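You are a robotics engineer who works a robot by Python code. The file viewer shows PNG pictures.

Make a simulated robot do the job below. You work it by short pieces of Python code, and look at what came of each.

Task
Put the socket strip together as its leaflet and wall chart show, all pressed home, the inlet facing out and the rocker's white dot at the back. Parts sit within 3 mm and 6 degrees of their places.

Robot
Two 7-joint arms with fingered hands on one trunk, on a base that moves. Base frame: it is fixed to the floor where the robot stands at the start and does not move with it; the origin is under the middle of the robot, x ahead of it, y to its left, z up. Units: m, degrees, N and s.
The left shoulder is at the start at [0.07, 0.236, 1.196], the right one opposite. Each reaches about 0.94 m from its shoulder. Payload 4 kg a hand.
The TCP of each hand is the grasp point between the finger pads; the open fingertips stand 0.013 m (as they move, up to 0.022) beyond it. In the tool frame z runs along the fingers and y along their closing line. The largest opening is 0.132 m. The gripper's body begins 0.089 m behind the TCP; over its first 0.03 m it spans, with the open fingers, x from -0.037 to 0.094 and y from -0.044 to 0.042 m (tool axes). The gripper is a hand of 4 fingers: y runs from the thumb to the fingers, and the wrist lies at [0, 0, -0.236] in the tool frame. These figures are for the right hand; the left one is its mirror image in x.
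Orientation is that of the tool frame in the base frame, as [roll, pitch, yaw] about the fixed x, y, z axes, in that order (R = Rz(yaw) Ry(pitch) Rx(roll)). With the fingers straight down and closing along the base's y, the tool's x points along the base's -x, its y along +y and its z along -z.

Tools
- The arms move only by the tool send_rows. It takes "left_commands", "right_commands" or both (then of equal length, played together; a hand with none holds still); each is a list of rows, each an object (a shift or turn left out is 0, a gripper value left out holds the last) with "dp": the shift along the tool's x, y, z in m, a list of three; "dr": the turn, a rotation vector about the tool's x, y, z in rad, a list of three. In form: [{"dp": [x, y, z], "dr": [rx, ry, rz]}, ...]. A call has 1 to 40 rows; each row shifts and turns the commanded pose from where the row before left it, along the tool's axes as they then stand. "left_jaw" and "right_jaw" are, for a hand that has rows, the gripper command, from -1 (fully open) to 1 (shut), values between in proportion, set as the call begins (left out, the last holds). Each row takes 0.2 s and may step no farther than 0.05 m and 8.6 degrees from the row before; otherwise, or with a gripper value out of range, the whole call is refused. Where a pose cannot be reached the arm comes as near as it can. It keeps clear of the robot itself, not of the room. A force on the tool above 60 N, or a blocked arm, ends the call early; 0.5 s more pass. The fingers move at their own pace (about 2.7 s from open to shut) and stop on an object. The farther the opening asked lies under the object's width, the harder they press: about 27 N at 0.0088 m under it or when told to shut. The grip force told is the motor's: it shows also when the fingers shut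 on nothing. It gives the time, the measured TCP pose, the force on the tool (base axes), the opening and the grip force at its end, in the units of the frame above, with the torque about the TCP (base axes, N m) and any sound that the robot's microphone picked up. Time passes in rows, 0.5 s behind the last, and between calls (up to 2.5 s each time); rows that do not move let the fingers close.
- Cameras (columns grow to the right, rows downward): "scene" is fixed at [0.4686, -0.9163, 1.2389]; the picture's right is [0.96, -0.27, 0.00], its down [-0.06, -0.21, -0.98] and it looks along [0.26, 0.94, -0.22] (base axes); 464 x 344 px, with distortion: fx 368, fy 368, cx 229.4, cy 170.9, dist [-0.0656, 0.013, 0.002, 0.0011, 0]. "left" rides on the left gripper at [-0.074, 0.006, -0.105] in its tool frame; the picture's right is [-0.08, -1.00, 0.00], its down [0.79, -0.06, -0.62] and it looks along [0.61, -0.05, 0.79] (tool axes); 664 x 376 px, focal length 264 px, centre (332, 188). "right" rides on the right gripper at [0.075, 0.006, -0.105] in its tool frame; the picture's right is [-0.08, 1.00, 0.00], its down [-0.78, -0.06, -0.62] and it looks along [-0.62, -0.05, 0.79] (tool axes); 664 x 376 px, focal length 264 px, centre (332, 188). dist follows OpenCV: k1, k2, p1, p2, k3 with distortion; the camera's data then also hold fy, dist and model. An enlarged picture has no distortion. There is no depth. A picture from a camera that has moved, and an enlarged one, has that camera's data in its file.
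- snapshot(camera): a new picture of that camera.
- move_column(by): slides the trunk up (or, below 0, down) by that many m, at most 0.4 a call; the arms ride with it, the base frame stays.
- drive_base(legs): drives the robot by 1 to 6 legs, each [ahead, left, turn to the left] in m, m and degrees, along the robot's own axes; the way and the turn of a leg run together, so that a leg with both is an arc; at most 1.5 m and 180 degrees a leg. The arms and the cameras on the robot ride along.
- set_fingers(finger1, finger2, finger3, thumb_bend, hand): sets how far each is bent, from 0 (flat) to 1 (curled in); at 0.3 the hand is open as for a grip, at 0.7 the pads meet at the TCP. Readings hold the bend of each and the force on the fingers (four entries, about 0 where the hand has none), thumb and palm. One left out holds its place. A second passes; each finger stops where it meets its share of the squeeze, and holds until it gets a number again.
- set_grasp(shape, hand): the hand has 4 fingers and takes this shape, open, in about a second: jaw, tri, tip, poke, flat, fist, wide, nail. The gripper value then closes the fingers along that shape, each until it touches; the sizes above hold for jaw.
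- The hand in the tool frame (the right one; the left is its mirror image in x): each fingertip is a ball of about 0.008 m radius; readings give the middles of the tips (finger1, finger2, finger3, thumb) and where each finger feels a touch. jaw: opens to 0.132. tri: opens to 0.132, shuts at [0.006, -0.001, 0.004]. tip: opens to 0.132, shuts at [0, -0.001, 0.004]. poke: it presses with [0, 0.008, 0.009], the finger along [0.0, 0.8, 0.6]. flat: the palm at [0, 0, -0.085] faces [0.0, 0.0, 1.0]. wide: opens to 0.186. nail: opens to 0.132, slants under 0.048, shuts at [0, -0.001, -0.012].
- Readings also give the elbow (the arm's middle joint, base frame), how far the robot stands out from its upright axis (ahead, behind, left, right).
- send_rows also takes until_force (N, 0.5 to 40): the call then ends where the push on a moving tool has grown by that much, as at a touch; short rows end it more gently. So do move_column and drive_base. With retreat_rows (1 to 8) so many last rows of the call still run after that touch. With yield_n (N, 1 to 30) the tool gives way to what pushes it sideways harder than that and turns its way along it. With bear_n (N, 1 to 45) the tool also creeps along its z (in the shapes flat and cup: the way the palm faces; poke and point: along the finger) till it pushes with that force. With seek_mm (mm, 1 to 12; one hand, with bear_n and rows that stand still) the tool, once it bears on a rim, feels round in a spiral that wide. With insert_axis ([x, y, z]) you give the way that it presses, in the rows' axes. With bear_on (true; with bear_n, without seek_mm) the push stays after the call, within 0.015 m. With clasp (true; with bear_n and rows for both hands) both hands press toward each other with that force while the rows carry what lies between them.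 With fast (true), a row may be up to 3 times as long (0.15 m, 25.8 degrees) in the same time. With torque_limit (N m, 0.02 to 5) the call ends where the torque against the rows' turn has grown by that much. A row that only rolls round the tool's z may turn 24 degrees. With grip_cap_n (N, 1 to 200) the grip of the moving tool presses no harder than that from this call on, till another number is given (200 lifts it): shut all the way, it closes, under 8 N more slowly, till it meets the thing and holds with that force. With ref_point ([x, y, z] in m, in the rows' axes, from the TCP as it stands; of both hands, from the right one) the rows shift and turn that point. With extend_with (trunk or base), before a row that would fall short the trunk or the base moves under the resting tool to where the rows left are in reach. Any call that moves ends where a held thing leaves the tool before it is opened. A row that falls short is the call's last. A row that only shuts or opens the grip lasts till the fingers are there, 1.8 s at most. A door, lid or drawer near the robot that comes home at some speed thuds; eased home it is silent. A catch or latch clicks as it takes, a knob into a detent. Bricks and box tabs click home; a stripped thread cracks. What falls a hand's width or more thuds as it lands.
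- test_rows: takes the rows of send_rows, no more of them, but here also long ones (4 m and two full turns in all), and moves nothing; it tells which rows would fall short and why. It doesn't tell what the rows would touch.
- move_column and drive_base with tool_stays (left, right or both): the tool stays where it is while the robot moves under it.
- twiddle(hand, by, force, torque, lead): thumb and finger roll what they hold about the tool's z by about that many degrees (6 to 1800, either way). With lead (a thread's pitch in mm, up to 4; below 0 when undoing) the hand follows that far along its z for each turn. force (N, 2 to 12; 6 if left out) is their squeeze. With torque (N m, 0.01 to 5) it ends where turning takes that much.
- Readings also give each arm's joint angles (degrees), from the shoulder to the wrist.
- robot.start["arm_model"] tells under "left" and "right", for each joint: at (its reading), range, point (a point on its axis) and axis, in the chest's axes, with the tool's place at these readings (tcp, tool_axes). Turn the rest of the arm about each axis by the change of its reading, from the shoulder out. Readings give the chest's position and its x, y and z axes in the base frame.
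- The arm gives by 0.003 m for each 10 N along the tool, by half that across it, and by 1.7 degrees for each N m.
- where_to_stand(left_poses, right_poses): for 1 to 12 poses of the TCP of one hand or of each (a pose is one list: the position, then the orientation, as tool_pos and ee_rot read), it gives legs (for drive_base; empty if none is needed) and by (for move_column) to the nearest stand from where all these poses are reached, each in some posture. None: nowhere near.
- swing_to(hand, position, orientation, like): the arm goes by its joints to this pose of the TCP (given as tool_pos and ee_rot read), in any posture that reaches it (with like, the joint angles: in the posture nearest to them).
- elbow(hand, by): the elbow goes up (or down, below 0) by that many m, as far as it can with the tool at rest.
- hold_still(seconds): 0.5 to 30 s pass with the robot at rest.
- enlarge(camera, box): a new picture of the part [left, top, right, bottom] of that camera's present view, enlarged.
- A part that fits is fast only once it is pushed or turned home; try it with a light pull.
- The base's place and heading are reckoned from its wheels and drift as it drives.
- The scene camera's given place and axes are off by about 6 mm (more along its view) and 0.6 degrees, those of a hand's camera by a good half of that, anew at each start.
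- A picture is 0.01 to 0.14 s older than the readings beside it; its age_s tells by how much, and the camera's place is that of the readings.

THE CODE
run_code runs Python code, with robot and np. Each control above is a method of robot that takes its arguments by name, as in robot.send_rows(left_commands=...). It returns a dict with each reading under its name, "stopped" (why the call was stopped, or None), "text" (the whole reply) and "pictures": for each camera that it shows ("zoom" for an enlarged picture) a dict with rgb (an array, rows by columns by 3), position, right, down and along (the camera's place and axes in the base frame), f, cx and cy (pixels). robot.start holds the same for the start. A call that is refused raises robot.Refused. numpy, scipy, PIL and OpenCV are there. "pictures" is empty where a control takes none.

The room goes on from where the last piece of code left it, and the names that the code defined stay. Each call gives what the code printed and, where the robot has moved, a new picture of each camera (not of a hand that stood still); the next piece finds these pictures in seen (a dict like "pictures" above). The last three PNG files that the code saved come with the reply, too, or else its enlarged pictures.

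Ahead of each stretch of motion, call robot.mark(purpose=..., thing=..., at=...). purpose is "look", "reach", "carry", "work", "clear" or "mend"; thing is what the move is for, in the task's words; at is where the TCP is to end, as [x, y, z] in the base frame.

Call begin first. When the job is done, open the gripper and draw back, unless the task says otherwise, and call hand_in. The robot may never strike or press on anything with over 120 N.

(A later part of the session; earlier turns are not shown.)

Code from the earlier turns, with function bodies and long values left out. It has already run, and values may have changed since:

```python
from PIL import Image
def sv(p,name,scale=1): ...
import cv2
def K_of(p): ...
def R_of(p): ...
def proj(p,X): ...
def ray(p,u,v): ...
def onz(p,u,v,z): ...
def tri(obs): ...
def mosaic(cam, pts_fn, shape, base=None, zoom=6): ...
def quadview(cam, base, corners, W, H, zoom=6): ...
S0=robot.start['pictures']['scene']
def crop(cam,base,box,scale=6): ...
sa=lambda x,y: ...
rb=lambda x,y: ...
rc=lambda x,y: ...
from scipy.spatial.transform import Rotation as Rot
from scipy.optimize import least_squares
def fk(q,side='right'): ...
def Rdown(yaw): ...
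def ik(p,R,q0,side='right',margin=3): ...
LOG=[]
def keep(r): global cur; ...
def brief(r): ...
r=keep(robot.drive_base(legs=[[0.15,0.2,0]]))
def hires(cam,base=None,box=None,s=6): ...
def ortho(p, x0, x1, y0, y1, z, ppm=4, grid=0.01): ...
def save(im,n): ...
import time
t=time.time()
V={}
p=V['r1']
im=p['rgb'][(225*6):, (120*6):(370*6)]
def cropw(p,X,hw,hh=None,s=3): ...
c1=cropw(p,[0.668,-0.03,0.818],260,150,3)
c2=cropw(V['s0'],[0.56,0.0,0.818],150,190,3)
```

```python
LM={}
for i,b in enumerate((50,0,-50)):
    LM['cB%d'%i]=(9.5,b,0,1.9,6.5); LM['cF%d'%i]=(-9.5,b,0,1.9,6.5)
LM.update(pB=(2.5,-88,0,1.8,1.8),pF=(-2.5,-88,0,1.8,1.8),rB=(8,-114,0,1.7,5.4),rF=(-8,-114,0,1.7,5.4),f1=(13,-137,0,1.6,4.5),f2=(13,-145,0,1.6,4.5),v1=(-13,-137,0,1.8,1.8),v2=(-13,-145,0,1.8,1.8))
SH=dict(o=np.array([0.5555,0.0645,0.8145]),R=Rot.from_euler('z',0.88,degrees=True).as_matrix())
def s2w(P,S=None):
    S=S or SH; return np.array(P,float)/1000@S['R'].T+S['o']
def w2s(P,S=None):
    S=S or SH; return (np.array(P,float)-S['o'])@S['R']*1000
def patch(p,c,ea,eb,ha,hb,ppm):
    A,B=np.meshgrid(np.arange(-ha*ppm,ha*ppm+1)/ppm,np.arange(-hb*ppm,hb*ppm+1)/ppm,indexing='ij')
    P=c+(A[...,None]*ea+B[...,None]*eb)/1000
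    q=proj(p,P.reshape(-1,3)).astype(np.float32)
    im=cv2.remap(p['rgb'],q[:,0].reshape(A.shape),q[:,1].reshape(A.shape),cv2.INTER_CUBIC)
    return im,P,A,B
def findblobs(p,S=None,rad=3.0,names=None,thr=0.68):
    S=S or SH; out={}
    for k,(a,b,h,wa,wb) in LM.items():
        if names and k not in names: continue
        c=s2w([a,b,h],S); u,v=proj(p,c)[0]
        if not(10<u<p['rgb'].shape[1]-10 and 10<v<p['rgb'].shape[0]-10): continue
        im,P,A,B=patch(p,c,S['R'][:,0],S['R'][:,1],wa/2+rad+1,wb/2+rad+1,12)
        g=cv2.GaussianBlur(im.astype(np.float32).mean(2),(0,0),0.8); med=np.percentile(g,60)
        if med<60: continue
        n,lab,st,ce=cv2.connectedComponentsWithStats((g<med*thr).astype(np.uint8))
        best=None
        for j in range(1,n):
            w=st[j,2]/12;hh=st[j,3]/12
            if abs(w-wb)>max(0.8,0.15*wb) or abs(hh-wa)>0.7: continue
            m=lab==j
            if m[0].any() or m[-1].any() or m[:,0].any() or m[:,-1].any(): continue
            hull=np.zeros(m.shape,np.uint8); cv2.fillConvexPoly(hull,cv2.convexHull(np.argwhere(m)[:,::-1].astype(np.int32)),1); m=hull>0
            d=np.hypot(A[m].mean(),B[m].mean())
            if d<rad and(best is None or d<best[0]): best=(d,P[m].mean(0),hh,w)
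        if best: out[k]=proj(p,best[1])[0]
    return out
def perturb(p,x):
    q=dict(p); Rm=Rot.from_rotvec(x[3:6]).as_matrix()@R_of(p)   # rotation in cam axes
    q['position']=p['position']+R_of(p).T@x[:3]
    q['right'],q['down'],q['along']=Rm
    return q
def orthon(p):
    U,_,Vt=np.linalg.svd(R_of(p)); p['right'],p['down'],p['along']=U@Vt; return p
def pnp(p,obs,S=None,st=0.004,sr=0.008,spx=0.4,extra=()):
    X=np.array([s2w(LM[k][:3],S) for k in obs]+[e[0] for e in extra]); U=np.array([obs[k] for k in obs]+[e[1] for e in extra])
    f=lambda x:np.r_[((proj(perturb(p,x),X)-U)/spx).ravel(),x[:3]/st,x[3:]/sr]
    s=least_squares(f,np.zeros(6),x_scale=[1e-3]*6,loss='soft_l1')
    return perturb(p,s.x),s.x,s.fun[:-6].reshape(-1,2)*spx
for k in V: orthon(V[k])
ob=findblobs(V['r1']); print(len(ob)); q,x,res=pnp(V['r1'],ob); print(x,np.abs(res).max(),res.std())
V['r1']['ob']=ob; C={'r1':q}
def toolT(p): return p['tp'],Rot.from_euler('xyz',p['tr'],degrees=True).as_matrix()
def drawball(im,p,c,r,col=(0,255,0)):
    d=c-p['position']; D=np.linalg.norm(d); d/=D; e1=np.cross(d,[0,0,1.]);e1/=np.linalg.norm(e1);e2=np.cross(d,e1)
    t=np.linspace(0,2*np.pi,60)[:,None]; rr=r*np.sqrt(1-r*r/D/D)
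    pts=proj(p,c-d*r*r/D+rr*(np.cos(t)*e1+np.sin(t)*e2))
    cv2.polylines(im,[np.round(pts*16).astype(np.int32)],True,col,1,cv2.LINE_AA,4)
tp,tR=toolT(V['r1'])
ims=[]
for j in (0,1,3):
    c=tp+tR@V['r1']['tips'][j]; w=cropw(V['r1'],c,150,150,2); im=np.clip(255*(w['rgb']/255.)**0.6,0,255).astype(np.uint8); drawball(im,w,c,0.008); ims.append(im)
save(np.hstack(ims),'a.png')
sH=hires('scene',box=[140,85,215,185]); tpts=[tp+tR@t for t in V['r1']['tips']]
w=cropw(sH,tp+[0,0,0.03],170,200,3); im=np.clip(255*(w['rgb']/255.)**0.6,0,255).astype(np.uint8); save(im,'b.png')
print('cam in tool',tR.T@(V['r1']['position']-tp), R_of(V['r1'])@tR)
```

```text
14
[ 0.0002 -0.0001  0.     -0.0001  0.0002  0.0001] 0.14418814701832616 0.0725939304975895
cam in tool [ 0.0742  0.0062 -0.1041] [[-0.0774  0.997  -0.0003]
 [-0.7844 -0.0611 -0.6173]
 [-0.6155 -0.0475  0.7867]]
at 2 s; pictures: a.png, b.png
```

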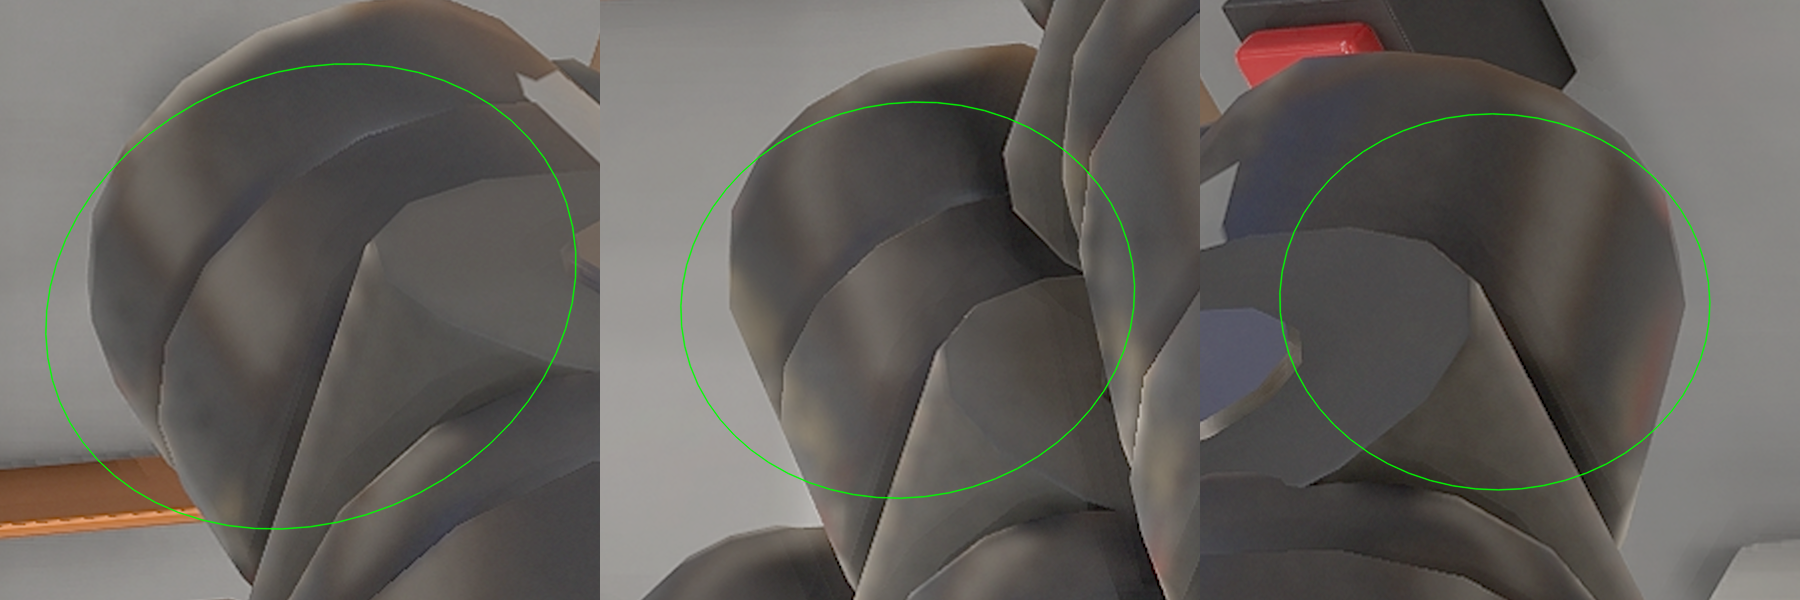

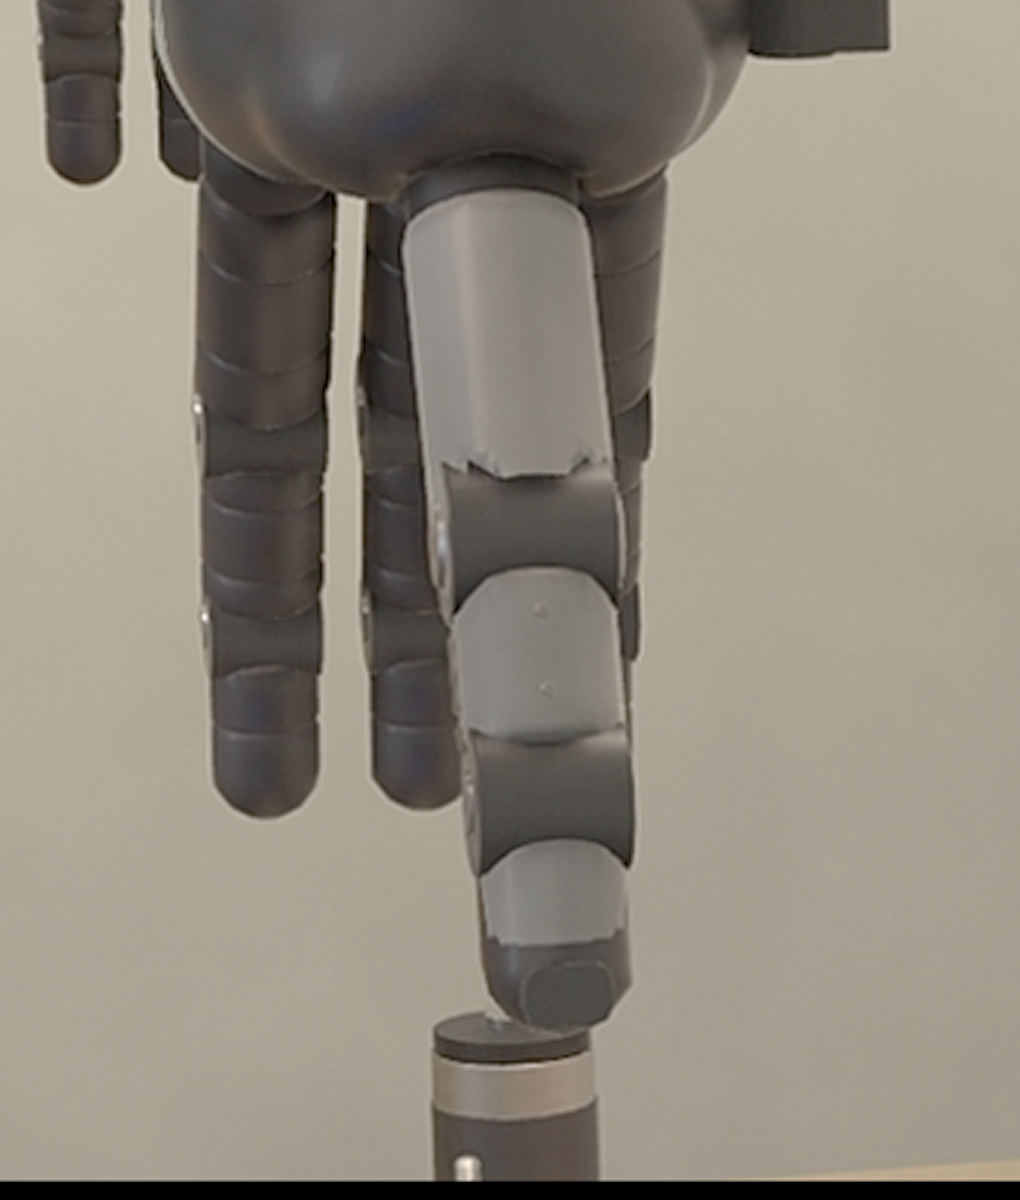

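```python
r=robot.snapshot(camera='right'); print(r.keys()); print(r['text']); print(r['pictures']['right']['position'])
def gridview(w,step=50):
    im=w['rgb'].copy()
    for u in range(0,im.shape[1],step): cv2.line(im,(u,0),(u,6),(0,255,255),1); 
    return im
for k in('l1','s0'):
    best=None
    for da in np.arange(-8,9,2.):
        for db in np.arange(-30,31,3.) if k=='s0' else np.arange(-8,9,2.):
            S=dict(o=s2w([da,db,0]),R=SH['R'])
            pts=proj(V[k],np.array([s2w(v[:3],S) for v in LM.values()]))
            g=cv2.GaussianBlur(V[k]['rgb'].mean(2).astype(np.float32),(0,0),2) if best is None else g
            if best is None: g=g-cv2.GaussianBlur(g,(0,0),8)
            ok=(pts[:,0]>0)&(pts[:,0]<g.shape[1]-1)&(pts[:,1]>0)&(pts[:,1]<g.shape[0]-1)
            sc=g[pts[ok,1].round().astype(int),pts[ok,0].round().astype(int)].mean()
            if best is None or sc<best[0]: best=(sc,da,db,S)
    print(k,best[:3]); ob=findblobs(V[k],best[3],rad=4 if k=='s0' else 3); print(ob.keys()); V[k]['ob']=ob
    q,x,res=pnp(V[k],ob,st=0.007,sr=0.012); print(x,np.abs(res).max(),res.std()); C[k]=q
save(V['s0']['rgb'],'a.png')
```

```text
dict_keys(['stopped', 'text', 'taken', 'pictures'])
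taken
[ 0.5033 -0.0165  1.1583]
l1 (np.float32(-11.405907), np.float64(-8.0), np.float64(-2.0))
dict_keys(['cB0', 'cB1', 'cB2'])
[ 0.0024 -0.0054 -0.0036 -0.0075  0.0019 -0.0026] 0.23473348260995408 0.11335166986832605
s0 (np.float32(-29.338362), np.float64(-2.0), np.float64(-3.0))
dict_keys(['cB0', 'cF0', 'cB1', 'cF1', 'cB2', 'cF2', 'pB', 'pF', 'rB', 'rF', 'f1', 'f2', 'v1', 'v2'])
[ 0.0018  0.0013 -0.002  -0.0035 -0.0008 -0.0023] 0.1622046993556978 0.07482365530807156
at 2 s; pictures: a.png
```

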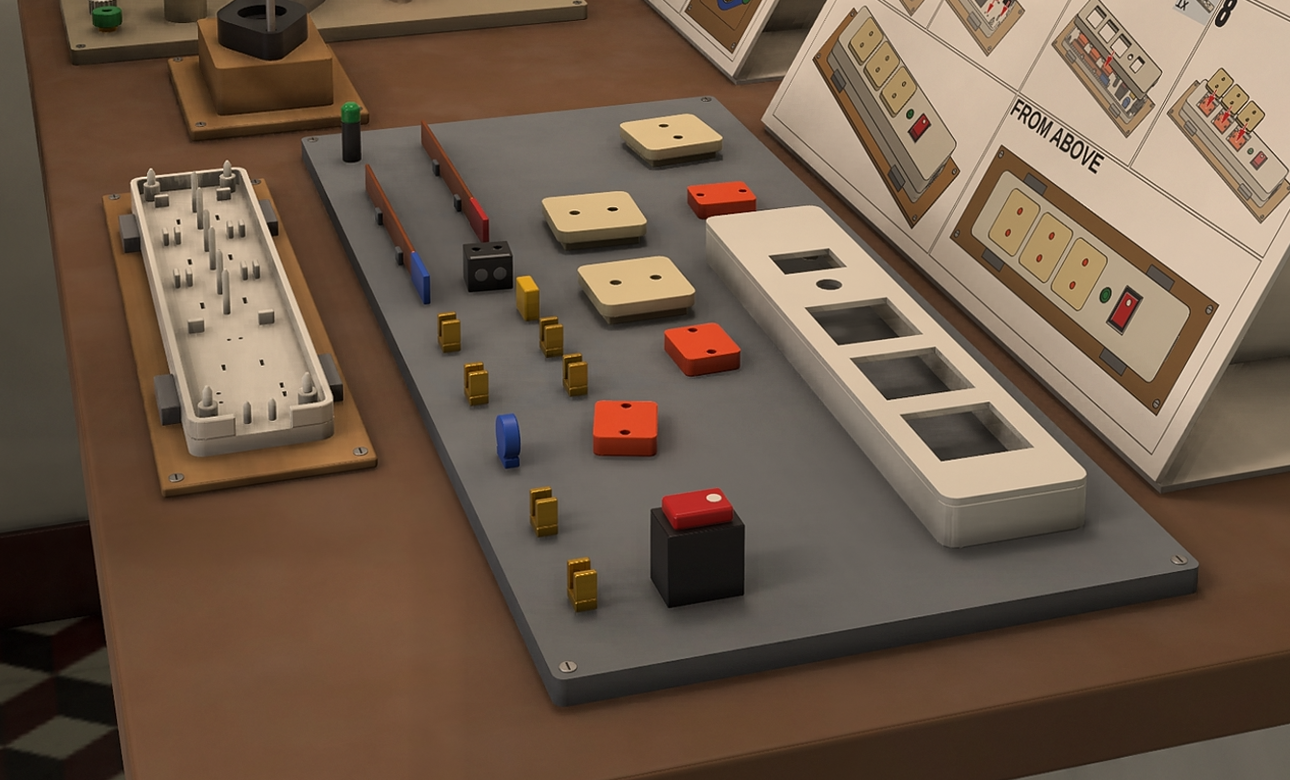

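```python
ex,ey,ez=np.eye(3)
def hpatch(p,X,h,ppm=12):
    return patch(p,np.array(X,float),ex,ey,h,h,ppm)[0]
def match(pa,pb,X,h=4.5,srch=4,ppm=12,Xb=None):
    A=hpatch(pa,X,h,ppm).astype(np.float32).mean(2); Xb=X if Xb is None else Xb
    B=hpatch(pb,Xb,h+srch,ppm).astype(np.float32).mean(2)
    A=cv2.GaussianBlur(A,(0,0),1.5);B=cv2.GaussianBlur(B,(0,0),1.5)
    m=cv2.matchTemplate(B,A,cv2.TM_CCOEFF_NORMED); i,j=np.unravel_index(m.argmax(),m.shape)
    di=dj=0
    if 0<i<m.shape[0]-1 and 0<j<m.shape[1]-1:
        di=(m[i-1,j]-m[i+1,j])/(2*(m[i-1,j]-2*m[i,j]+m[i+1,j])); dj=(m[i,j-1]-m[i,j+1])/(2*(m[i,j-1]-2*m[i,j]+m[i,j+1]))
    d=(np.array([i+di,j+dj])-srch*ppm)/ppm/1000
    return proj(pb,np.array(Xb)+[d[0],d[1],0])[0],m.max()
# picks: (ortho r1 px, ortho kind) and scene px
oa=lambda u,v:proj(V['r1'],[0.61-v/5500,0.20-u/5500,0.812])[0]
obt=lambda u,v:proj(V['r1'],[0.88-v/3400,0.24-u/3400,0.811])[0]
FP={'jBL':(oa(155.5,117),(256,181)),'jBR':(oa(1775.5,91.5),(361,451)),'jFR':(oa(1781.5,483),(176,477)),
'tFL':(obt(82.5,860.5),(313,139.5)),'tFR':(obt(1819,834),(568,666)),'tBR':(obt(1808,61),(1178,560)),
'F3a':(obt(265,208.5),(664,126)),'F3b':(obt(332,201.5),(677.5,137)),'F2a':(obt(631.5,483),(574,212.5)),'F2b':(obt(634,416),(612,209)),
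'F1a':(obt(925,495),(615,282.5)),'F1b':(obt(923.5,428),(655.5,277)),'S3a':(obt(590.5,251.5),(700,194.5)),'S3b':(obt(593.5,174.5),(742,190.5)),
'S2a':(obt(1098.5,431),(692.5,329.5)),'S2b':(obt(1175.5,427.5),(711.5,351.5)),'S1a':(obt(1303,596),(626,405.5)),'S1b':(obt(1376.5,619),(625,432)),
'Ia':(obt(775.5,679),(476,248.5)),'Ib':(obt(778.5,643),(498,247))}
PT={};OB={'r1':{},'s0':{}}
for k,(a,b) in FP.items():
    PT[k],res=tri([(C['r1'],*a),(C['s0'],*b)]); OB['r1'][k]=np.array(a)
    X=onz(C['r1'],*a,PT[k][2]); uv,sc=match(C['r1'],C['s0'],X,h=3.6 if k[0] in 'jt' else 3.2,srch=2,Xb=onz(C['s0'],*b,PT[k][2])); OB['s0'][k]=uv
    print(k,PT[k],np.round(res[0]*2000,2),uv-b,round(sc,2))
def ba(views,OB,PT,st={'scene':.008},lvl=True):
    names=list(PT); n=len(views)
    def f(x):
        P=dict(zip(names,np.array([PT[k] for k in names])+x[6*n:].reshape(-1,3))); r=[]
        for i,k in enumerate(views):
            q=perturb(C[k],x[6*i:6*i+6])
            ob=V[k]['ob']
            if ob: r.append(((proj(q,[s2w(LM[j][:3]) for j in ob])-np.array(list(ob.values())))/0.12).ravel())
            o=OB[k]; r.append(((proj(q,[P[j] for j in o])-np.array(list(o.values())))/0.3).ravel())
            r.append((q['position']-V[k]['position'])/0.006); r.append(Rot.from_matrix(R_of(q)@R_of(V[k]).T).as_rotvec()/0.01)
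        r.append(np.array([P['tFL'][2]-P['tFR'][2],P['tBR'][2]-P['tFR'][2],P['jBL'][2]-P['jBR'][2],P['jFR'][2]-P['jBR'][2]])/0.0001)
        return np.concatenate(r)
    s=least_squares(f,np.zeros(6*n+3*len(names)),x_scale=1e-3,loss='soft_l1')
    for i,k in enumerate(views): C[k]=perturb(C[k],s.x[6*i:6*i+6])
    for k,d in zip(names,s.x[6*n:].reshape(-1,3)): PT[k]=PT[k]+d
    print('rms',np.sqrt((s.fun**2).mean()),np.abs(s.fun).max())
ba(['r1','s0'],OB,PT)
for k in PT: print(k,w2s(PT[k]).round(2))
for k in('r1','s0'): print(k,C[k]['position']-V[k]['position'],np.degrees(Rot.from_matrix(R_of(C[k]).T@R_of(V[k])).as_rotvec()))
```

```text
jBL [0.5902 0.1741 0.8078] 0.86 [ 3.7007 -0.7937] 0.21
jBR [ 0.5947 -0.1241  0.8077] 0.43 [-1.1086 -0.4694] 0.56
jFR [ 0.5224 -0.1251  0.8079] 0.19 [-0.412   0.1475] 0.49
tFL [0.6265 0.215  0.8122] 0.28 [-0.7447 -0.9343] 0.13
tFR [ 0.6342 -0.2936  0.8127] 0.41 [-1.0424 -0.4822] 0.5
tBR [ 0.8601 -0.2903  0.8126] 0.38 [1.9837 0.5549] 0.46
F3a [0.808  0.1561 0.8225] 0.11 [-0.8757 -0.8638] 0.92
F3b [0.8095 0.1368 0.8231] 0.14 [-0.0727 -0.2202] 0.92
F2a [0.7296 0.0519 0.8231] 0.04 [-0.0229 -0.1087] 0.94
F2b [0.7486 0.0512 0.8231] 0.1 [ 0.0428 -0.2668] 0.94
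F1a [ 0.7263 -0.0314  0.8231] 0.05 [-0.0601 -0.4647] 0.95
F1b [ 0.7453 -0.031   0.8231] 0.14 [-0.4543 -0.1293] 0.95
S3a [0.798  0.0642 0.82  ] 0.02 [-0.4797 -0.2327] 0.94
S3b [0.8199 0.0633 0.8201] 0.14 [-0.0291 -0.192 ] 0.95
S2a [ 0.7465 -0.0812  0.8203] 0.13 [-0.3454  0.0384] 0.96
S2b [ 0.7477 -0.1033  0.8202] 0.24 [-0.7612 -0.3346] 0.96
S1a [ 0.6994 -0.1398  0.8203] 0.24 [-0.6406 -0.2826] 0.96
S1b [ 0.6928 -0.1608  0.8203] 0.27 [-0.5203 -0.1295] 0.96
Ia [0.6716 0.0106 0.8283] 0.42 [-0.8841  0.0132] 0.86
Ib [0.6818 0.0098 0.8282] 0.48 [-1.176  -0.2653] 0.86
rms 1.5384171073719037 17.869643891234926
jBL [ 35.87 108.91  -6.49]
jBR [  35.98 -189.04   -6.52]
jFR [ -36.04 -189.05   -6.59]
tFL [ 72.91 148.78  -1.42]
tFR [  72.94 -359.05   -1.44]
tBR [ 299.32 -359.56   -1.51]
F3a [252.97  87.24   9.3 ]
F3b [254.68  68.24   9.29]
F2a [173.73 -15.36   9.08]
F2b [192.69 -16.37   9.14]
F1a [169.04 -98.51   9.14]
F1b [188.01 -98.38   9.18]
S3a [242.02  -4.11   6.28]
S3b [264.05  -5.31   6.3 ]
S2a [ 188.51 -148.57    6.25]
S2b [ 189.17 -170.6     6.3 ]
S1a [ 140.43 -206.32    6.25]
S1b [ 133.55 -227.25    6.23]
Ia [114.91 -55.7   14.19]
Ib [124.93 -56.7   14.24]
r1 [-0.0004  0.0003 -0.0001] [-0.0282 -0.0529 -0.0047]
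s0 [ 0.0003 -0.0021 -0.0016] [ 0.2426 -0.0704 -0.0709]
at 2 s; pictures: none, as the robot has not moved
```

```python
def boxE(c,sa,sb,h0,h1,yaw=0):
    Rz=Rot.from_euler('z',yaw,degrees=True).as_matrix()
    P=np.array([[i*sa/2,j*sb/2,h] for h in(h0,h1) for i,j in((-1,-1),(1,-1),(1,1),(-1,1))])@Rz.T+np.array([c[0],c[1],c[2] if len(c)>2 else 0])
    return [(P[i],P[j]) for i,j in[(0,1),(1,2),(2,3),(3,0),(4,5),(5,6),(6,7),(7,4),(0,4),(1,5),(2,6),(3,7)]]
def circE(c,r,n=24):
    t=np.linspace(0,2*np.pi,n+1); P=np.array(c,float)+np.c_[r*np.cos(t),r*np.sin(t),0*t]; return list(zip(P[:-1],P[1:]))
def cylE(c,r,h0,h1): return circE([c[0],c[1],h0],r)+circE([c[0],c[1],h1],r)+[(np.array([c[0],c[1],h0]),np.array([c[0],c[1],h1]))]
def draw(im,p,E,col=(0,255,0),T=s2w):
    for a,b in E:
        q=proj(p,T(np.array([a,b]))); 
        if np.abs(q).max()<1e5: cv2.line(im,tuple(np.round(q[0]*16).astype(int)),tuple(np.round(q[1]*16).astype(int)),col,1,cv2.LINE_AA,4)
def gam(im,g=0.7): return np.clip(255*(im/255.)**g,0,255).astype(np.uint8)
def view(p,c,half,E=(),size=600,g=0.8,col=(0,255,0),asp=1.0):
    X=s2w(c); d=(X-p['position'])@p['along']; hw=half/1000*p['f']/d; s=size/2/hw
    u,v=proj(p,X)[0]; u0=u-hw*asp; v0=v-hw
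    q=dict(p); q.update(f=p['f']*s,cx=(p['cx']-u0)*s,cy=(p['cy']-v0)*s); q.pop('fy',None)
    im=gam(cv2.warpAffine(p['rgb'],np.array([[s,0,-u0*s],[0,s,-v0*s]]),(int(size*asp),size),flags=cv2.INTER_CUBIC),g); q['rgb']=im
    draw(im,q,E,col); return q
def onh(p,u,v,h): 
    o=w2s(p['position']); d=ray(p,u,v)@SH['R']; return o+d*(h-o[2])/d[2]
def tris(obs):
    X,res=tri(obs); return w2s(X).round(2),round(res[0]*2000,2)
c=[95,-325,5]
w1=view(C['r1'],c,14); w2=view(C['s0'],c,14); c=[95,-118,5]; w3=view(C['r1'],c,14); w4=view(C['s0'],c,14)
save(np.vstack([np.hstack([w1['rgb'],w2['rgb']]),np.hstack([w3['rgb'],w4['rgb']])]),'a.png')
E=[]
for b in(50,0,-50):
    for d in(11,-11): E+=cylE([0,b+d],1.6,0,23)
for b in(25,-25):
    for a in(13,19,-13,-19): E+=boxE([a,b],2.5,8,0,8)
for b in(74.5,-76):
    for a in(16,-16): E+=boxE([a,b],8,2.4,0,6)
E+=boxE([0,-40],58,272,7.9,8)+boxE([0,-40],52,266,7.9,8)
save(view(C['s0'],[0,-30,5],55,E,1000)['rgb'],'b.png')
save(view(C['r1'],[0,-10,5],35,E,600,asp=3)['rgb'],'c.png')
```

```text
at 2 s; pictures: a.png, b.png, c.png
```

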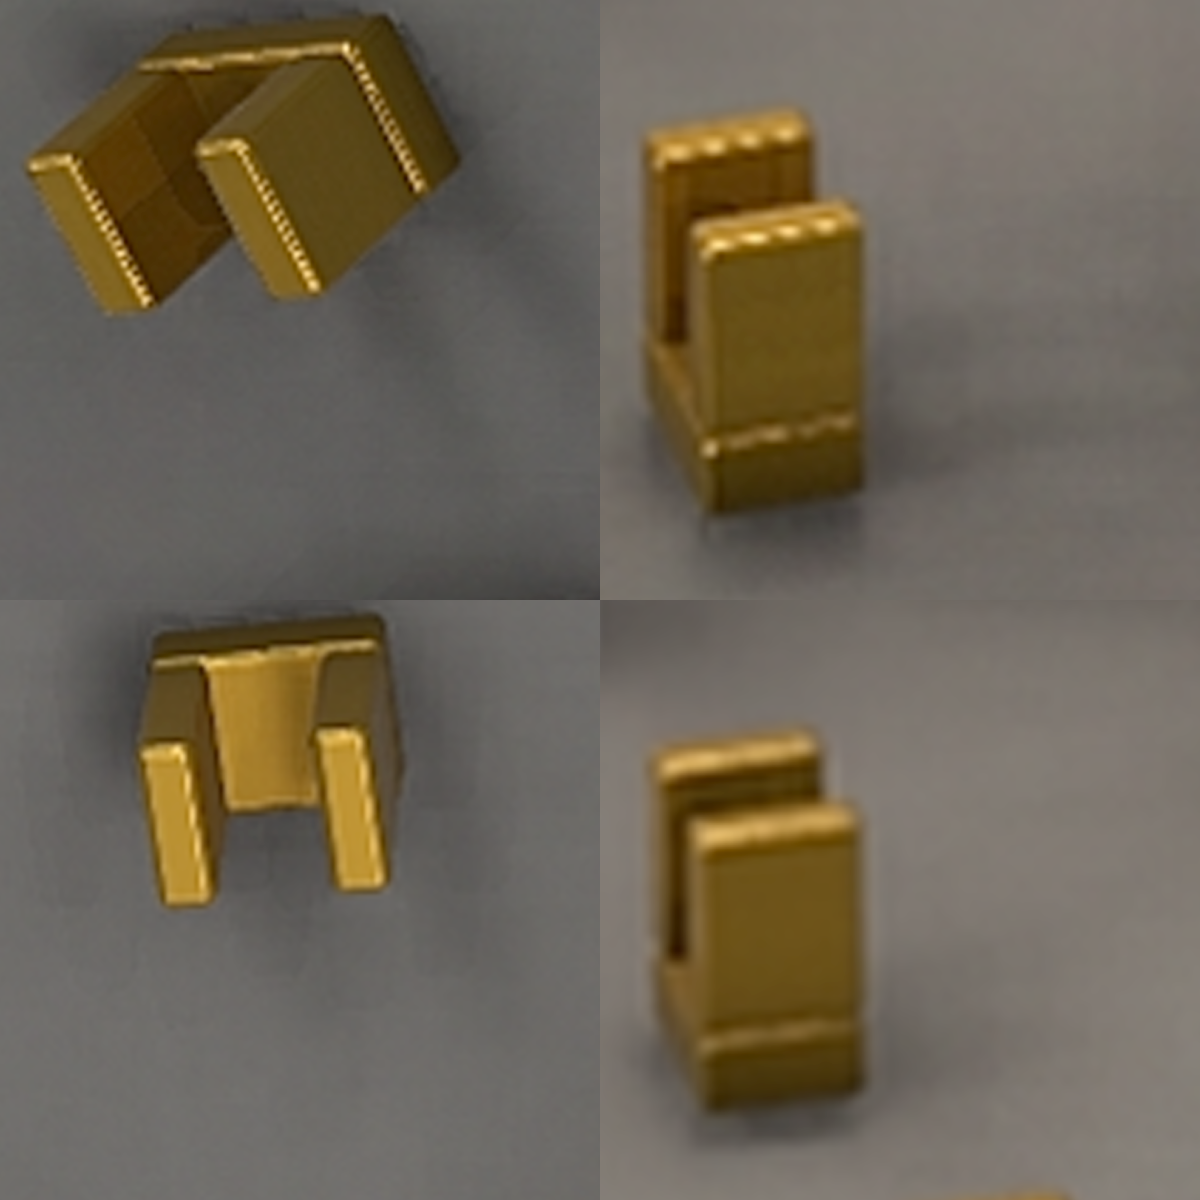

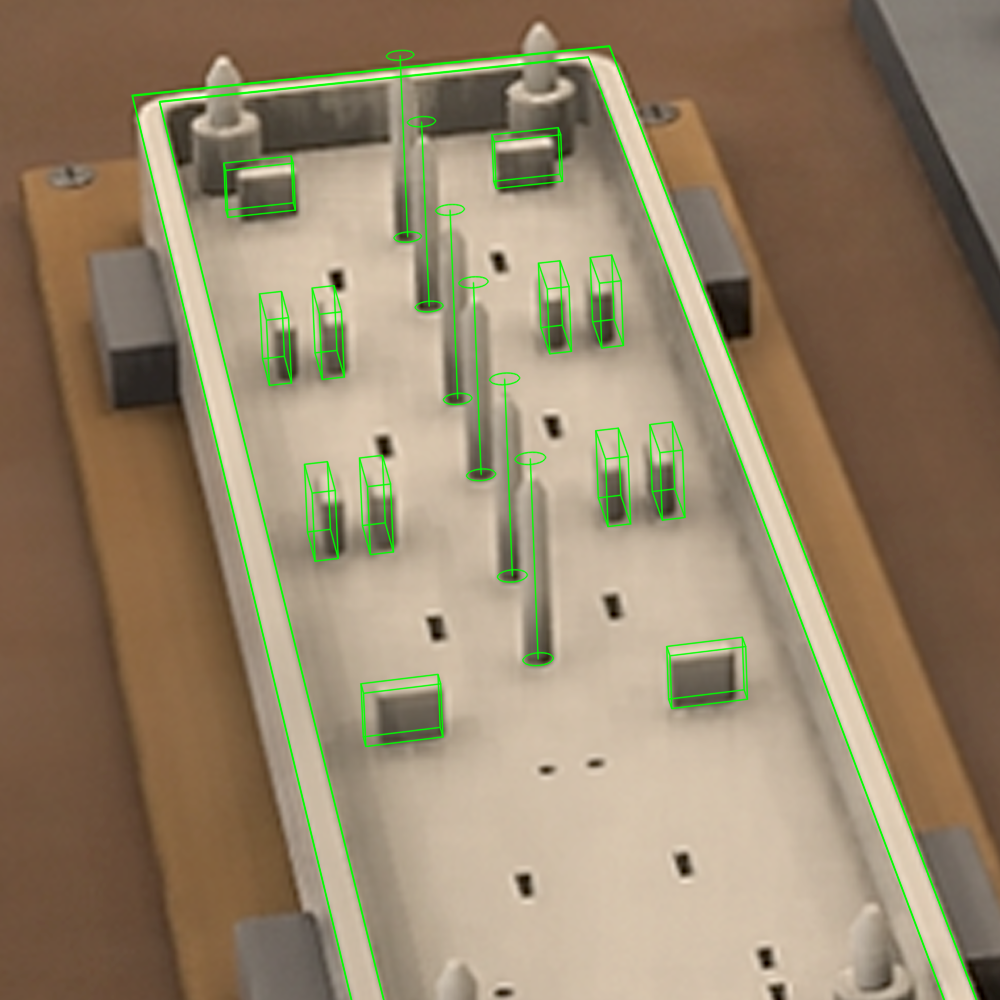

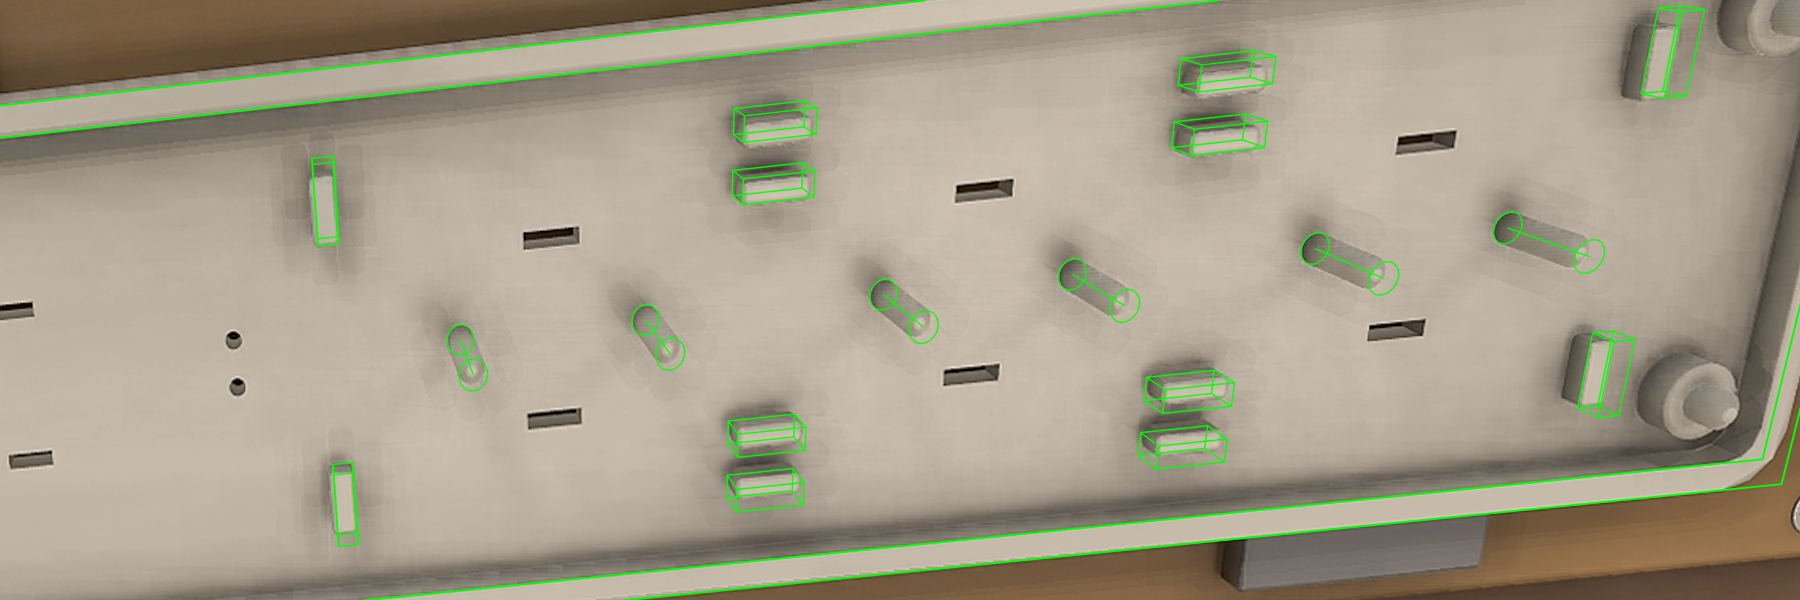

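```python
print(tris([(w1,262,218),(w2,131,133)]),tris([(w1,93,234),(w2,177,226)]))
print(tris([(w3,353,208),(w4,138,153)]),tris([(w3,178,224),(w4,174,226)]))
HT=-1.9
print(onh(w3,153,35,HT),onh(w3,384,14,HT),onh(w3,403,165,HT),onh(w4,107,510,HT),onh(w4,262,490,HT))
def clipE(c,yaw=0):
    c=np.array(c,float)
    Rz=Rot.from_euler('z',yaw,degrees=True).as_matrix()
    E=boxE([0,0],8,11,0,3.5)+boxE([0,4.1],8,2.2,3.5,14)+boxE([0,-4.1],8,2.2,3.5,14)
    return [(Rz@a+c,Rz@b+c) for a,b in E]
cs={'fuse':[133,-95,5],'var':[92,-222,5],'inlet':[120,-58,6],'rock':[135,-322,12]}
W={}
rows=[]
for cam in('r1','s0'):
    row=[]
    for k,c in cs.items():
        W[cam,k]=view(C[cam],c,16 if k!='rock' else 26,size=480,g=0.6); row.append(W[cam,k]['rgb'])
    rows.append(np.hstack(row))
save(np.vstack(rows),'a.png')
cs={'pilot':[92,118,12],'railB':[92,-60,5],'railBe':[92,70,5],'railR':[133,-5,5]}
rows=[]
for cam in('r1','s0'):
    row=[]
    for k,c in cs.items():
        W[cam,k]=view(C[cam],c,22,size=480,g=0.6); row.append(W[cam,k]['rgb'])
    rows.append(np.hstack(row))
save(np.vstack(rows),'b.png')
```

```text
(array([  88.11, -319.93,   11.79]), np.float64(0.34)) (array([  88.09, -328.  ,   11.71]), np.float64(0.15))
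(array([  88.08, -114.28,   11.57]), np.float64(0.27)) (array([  88.03, -122.3 ,   11.55]), np.float64(0.14))
[  84.368  -123.8355   -1.9   ] [  84.3676 -112.994    -1.9   ] [  91.7791 -113.0425   -1.9   ] [  84.5939 -122.8603   -1.9   ] [  91.955  -122.8821   -1.9   ]
at 2 s; pictures: a.png, b.png
```

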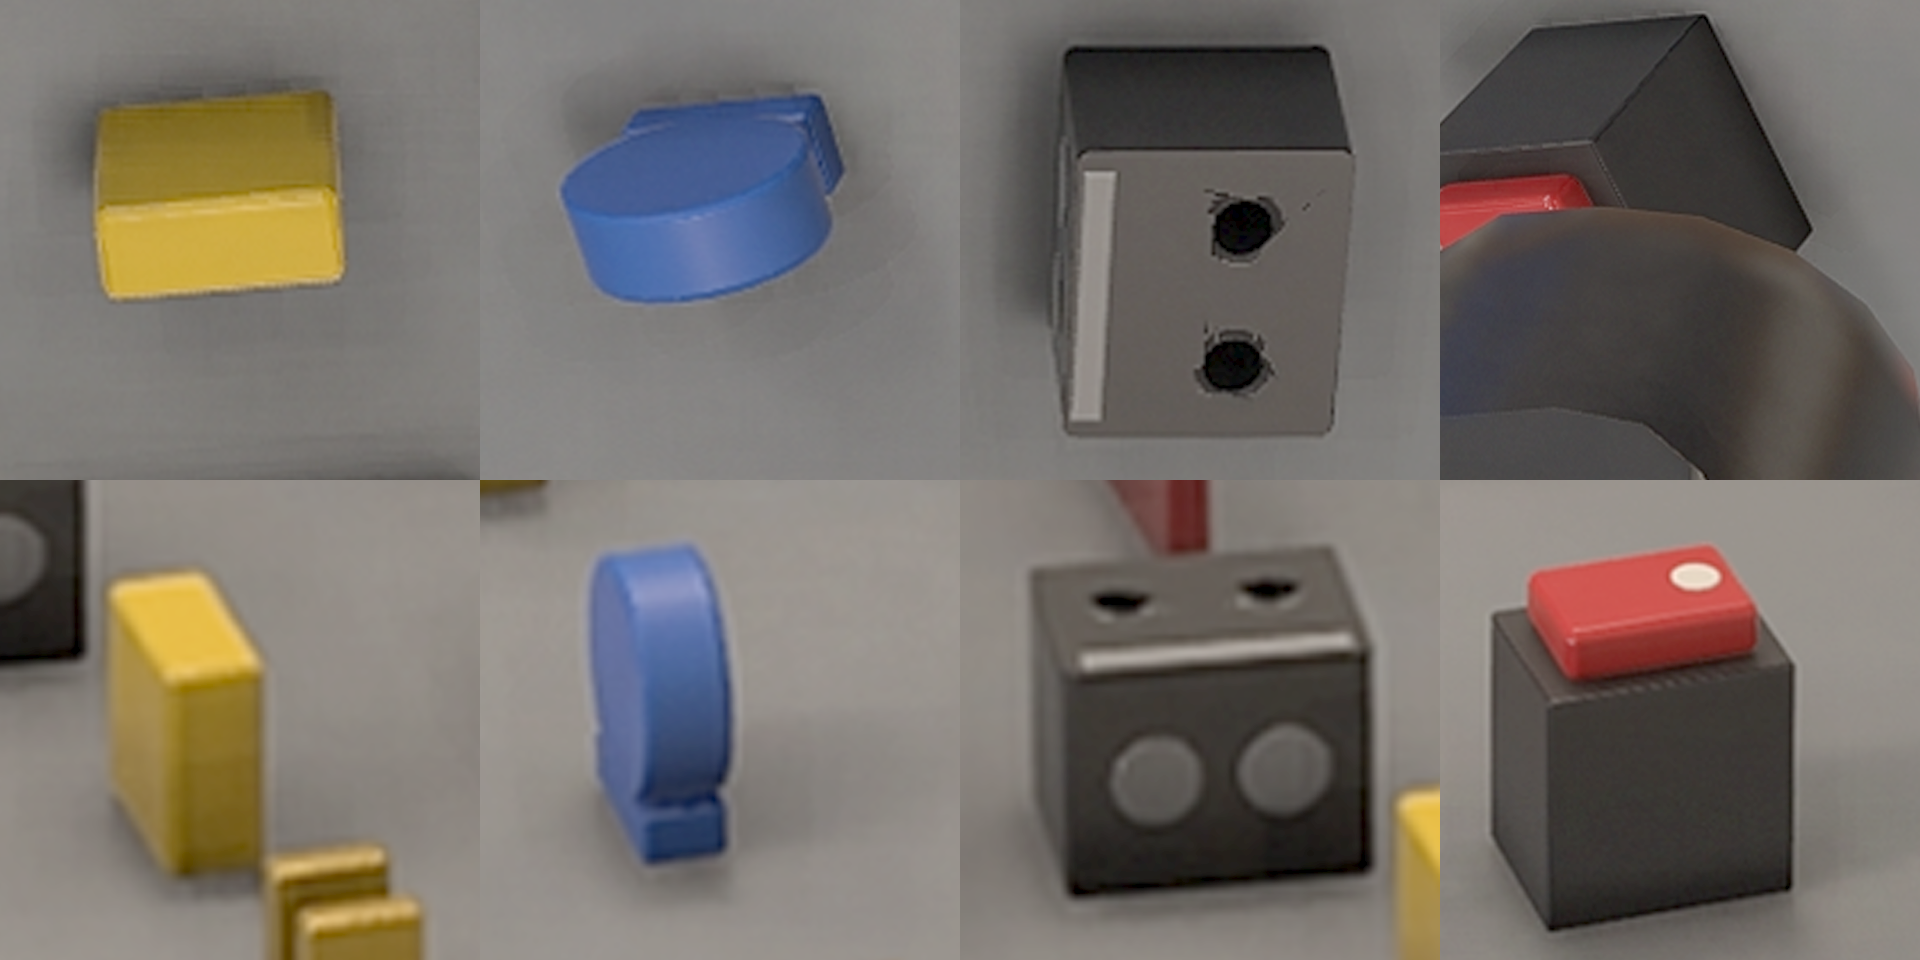

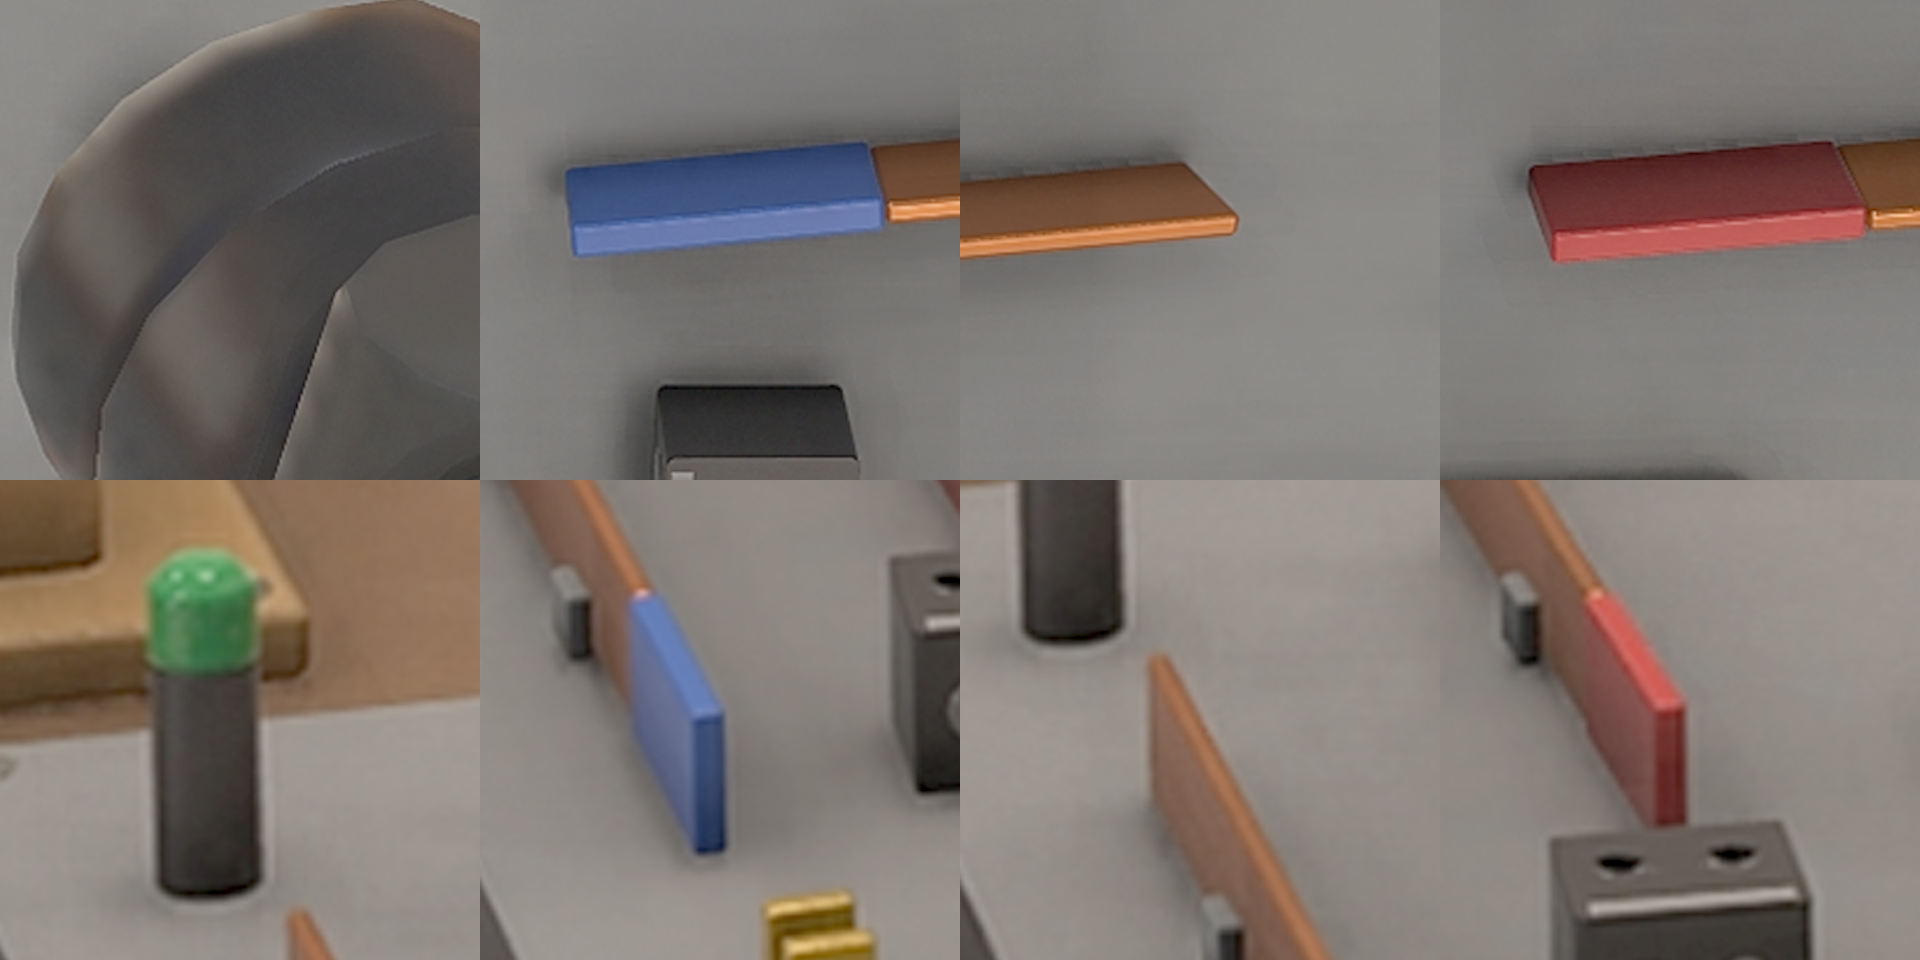

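```python
from scipy.spatial.transform import Slerp
from scipy.interpolate import PchipInterpolator
def rd(r=None):
    r=r or cur; return np.array(r['right_tool_pos']),Rot.from_euler('xyz',r['right_ee_rot'],degrees=True).as_matrix()
def jaw(gap_mm): return float(np.clip(1-gap_mm/66.,-1,1))
def Rs(yaw): return SH['R']@Rdown(yaw)
def rows_from(P,Rl):
    rows=[]
    for i in range(1,len(P)):
        rows.append({'dp':[float(v) for v in Rl[i-1].T@(P[i]-P[i-1])],'dr':[float(v) for v in Rot.from_matrix(Rl[i-1].T@Rl[i]).as_rotvec()]})
    return rows
def plan(p0,R0,wps,R1=None,v=0.16,w=35,rwin=(0,1),dyaw=None,rad=0.02,nmin=2):
    """polyline with rounded corners, eased speed"""
    pts=[np.array(p0,float)]+[np.array(x,float) for x in wps]
    path=[pts[0]]
    for i in range(1,len(pts)-1):
        a,b,c=pts[i-1],pts[i],pts[i+1]; la=np.linalg.norm(b-a); lc=np.linalg.norm(c-b)
        ra=min(rad,la*0.5);rc_=min(rad,lc*0.5)
        A=b+(a-b)/max(la,1e-9)*ra; Cc=b+(c-b)/max(lc,1e-9)*rc_
        for t in np.linspace(0,1,12): path.append((1-t)**2*A+2*t*(1-t)*b+t*t*Cc)
    path.append(pts[-1]); path=np.array(path)
    s=np.r_[0,np.cumsum(np.linalg.norm(np.diff(path,axis=0),axis=1)+1e-12)]; L=s[-1]
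    R1=R0 if R1 is None else R1
    Ry=Rot.from_euler('z',dyaw or 0,degrees=True).as_matrix()
    rv=Rot.from_matrix(R1@(Ry@R0).T).as_rotvec(); ang=np.degrees(np.linalg.norm(rv))+abs(dyaw or 0)
    n=int(np.ceil(max(1.5*L/v/0.2, 2.2*np.sqrt(L/0.02), nmin)))
    while True:
        t=np.linspace(0,1,n+1); e=3*t**2-2*t**3
        P=np.stack([np.interp(e*L,s,path[:,k]) for k in range(3)],1)
        u=np.clip((e-rwin[0])/(rwin[1]-rwin[0]),0,1)
        if np.abs(np.diff(u)).max()*ang<=min(8.3,w*0.2*1.2) or n>=120: break
        n+=1
    Rl=[Rot.from_rotvec(rv*x).as_matrix()@Rot.from_euler('z',(dyaw or 0)*x,degrees=True).as_matrix()@R0 for x in u]
    return rows_from(P,Rl)
def send(rows,**kw):
    while True:
        r=keep(robot.send_rows(right_commands=rows[:40],**kw)); rows=rows[40:]
        if not rows or r['stopped']: break
    brief(r); return r
def grab(box=None,s=6):
    p=orthon(hires('right',base=cur['pictures']['right'] if cur.get('pictures') and 'right' in cur['pictures'] else None,box=box,s=s)); return p
CL=[(88,-118.3),(88,-169),(129,-136),(129,-175),(88,-273),(88,-324)]
tgt=s2w([88,-118.3,42])
robot.mark(purpose='reach',thing='brass contact clip',at=[float(x) for x in s2w([88,-118.3,16])])
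r=keep(robot.set_grasp(shape='tip',hand='right')); print(r['right_fingertips'],r['right_bend'],r['right_tool_pos'],r['right_ee_rot'])
p0,R0_=rd()
rows=plan(p0,R0_,[tgt+[0,0,0.06],tgt],Rs(180),rad=0.06)
print(len(rows),robot.test_rows(right_commands=rows)['text'])
r=send(rows,right_jaw=jaw(22)); print(r['text'])
```

```text
[[0.0235, 0.0984, -0.0089], [-0.0007, 0.074, 0.0054], [-0.0223, 0.0992, -0.0088], [-0.0009, -0.0758, 0.0045]] [0.04, 0.3, 0.04, 0.24] [0.5776, -0.0244, 1.0538] [-180.0, -0.1, 179.9]
11 every row is in reach
right fingertips at the last pose, as now bent (base frame): [[0.62, 0.047, 0.866], [0.643, 0.023, 0.852], [0.666, 0.048, 0.866], [0.645, -0.127, 0.853]]
t 6.4 stop None pos [0.6455, -0.052, 0.8577] rot [-179.9, -0.1, -179.2] F [0.6, 0.7, -0.8] T [0.01, 0.02, 0.02] gap 0.0234 grip 0.0
time_s: 6.4
left_tool_pos: [0.5833, 0.4204, 1.1012]
left_ee_rot: [-180.0, 0.0, 180.0]
left_contact_force: [0.8, 0.0, -0.1]
left_ft_torque: [0.01, 0.03, 0.0]
left_finger_gap: 0.132
left_grip_force: 0.1
left_shape: jaw
left_bend: [0.3, 0.3, 0.3, 0.3]
left_finger forces: [0.0, 0.0, 0.0, 0.0, 0.0, 0.0]
left_fingertips: [[-0.0231, 0.0738, 0.0047], [0.0002, 0.074, 0.0047], [0.0233, 0.074, 0.0053], [0.0001, -0.0759, 0.0038]]
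left_joint angles: [142.4, 42.3, -114.9, 118.9, -83.9, 38.5, -109.8]
left_elbow: [0.3998, 0.6518, 1.4078]
right_tool_pos: [0.6455, -0.052, 0.8577]
right_ee_rot: [-179.9, -0.1, -179.2]
right_contact_force: [0.6, 0.7, -0.8]
right_ft_torque: [0.01, 0.02, 0.02]
right_finger_gap: 0.0234
right_grip_force: 0.0
right_shape: tip
right_bend: [0.01, 0.64, 0.01, 0.63]
right_finger forces: [0.1, 0.0, 0.1, 0.0, 0.0, 0.0]
right_fingertips: [[0.0234, 0.1033, -0.0118], [0.0007, 0.0194, 0.0047], [-0.0235, 0.1028, -0.0126], [0.0007, -0.0207, 0.0039]]
right_joint angles: [112.9, 43.5, -126.2, 110.5, -65.9, 8.6, 62.6]
right_elbow: [0.4726, -0.2517, 1.2823]
right joints allow a turn about the tool's z of: [110.0, -240.0]
trunk travel left (down, up): [-0.675, 0.265]
robot x, y, heading: [0.1505, 0.2022, 0.2]
stands out: [0.548, 0.288, 0.526, 0.538]
chest position: [0.1518, 0.2038, 1.1926]
chest axes: [[1.0, -0.0022, -0.0033], [0.0022, 1.0, 0.0001], [0.0033, -0.0001, 1.0]]
at 6 s; pictures: scene, right
```

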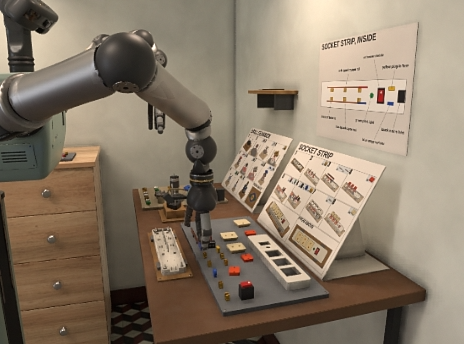

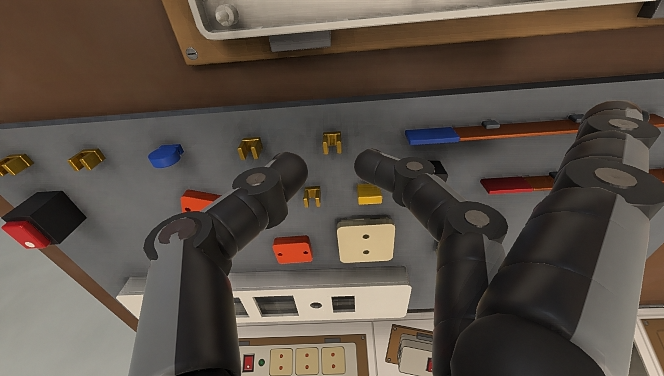

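```python
V['r2']=grab(box=[120,0,500,290])
tp,tR=toolT(V['r2']); print('cam in tool',tR.T@(V['r2']['position']-tp))
w=cropw(V['r2'],tp+tR@[0,0,-0.015],900,480,1); im=gam(w['rgb'],0.6)
for j,rr in((1,0.008),(3,0.010)): drawball(im,w,tp+tR@V['r2']['tips'][j],rr)
save(im,'a.png')
def sceneview(c,hw=38,hh=28):
    u,v=proj(S0,s2w(c))[0]
    p=hires('scene',base=S0,box=[u-hw,v-hh,u+hw,v+hh])
    for k in('position','right','down','along'): p[k]=C['s0'][k]
    return p
s2=sceneview([88,-118,40]); w=view(s2,[88,-118,35],50,size=1000,g=0.6)
for j,rr in((1,0.008),(3,0.010)): drawball(w['rgb'],w,tp+tR@V['r2']['tips'][j],rr)
save(w['rgb'],'b.png')
save(V['r2']['rgb'][::1,::1][:1100,:],'c.png')
```

```text
cam in tool [ 0.0762  0.0052 -0.1054]
at 6 s; pictures: a.png, b.png
```

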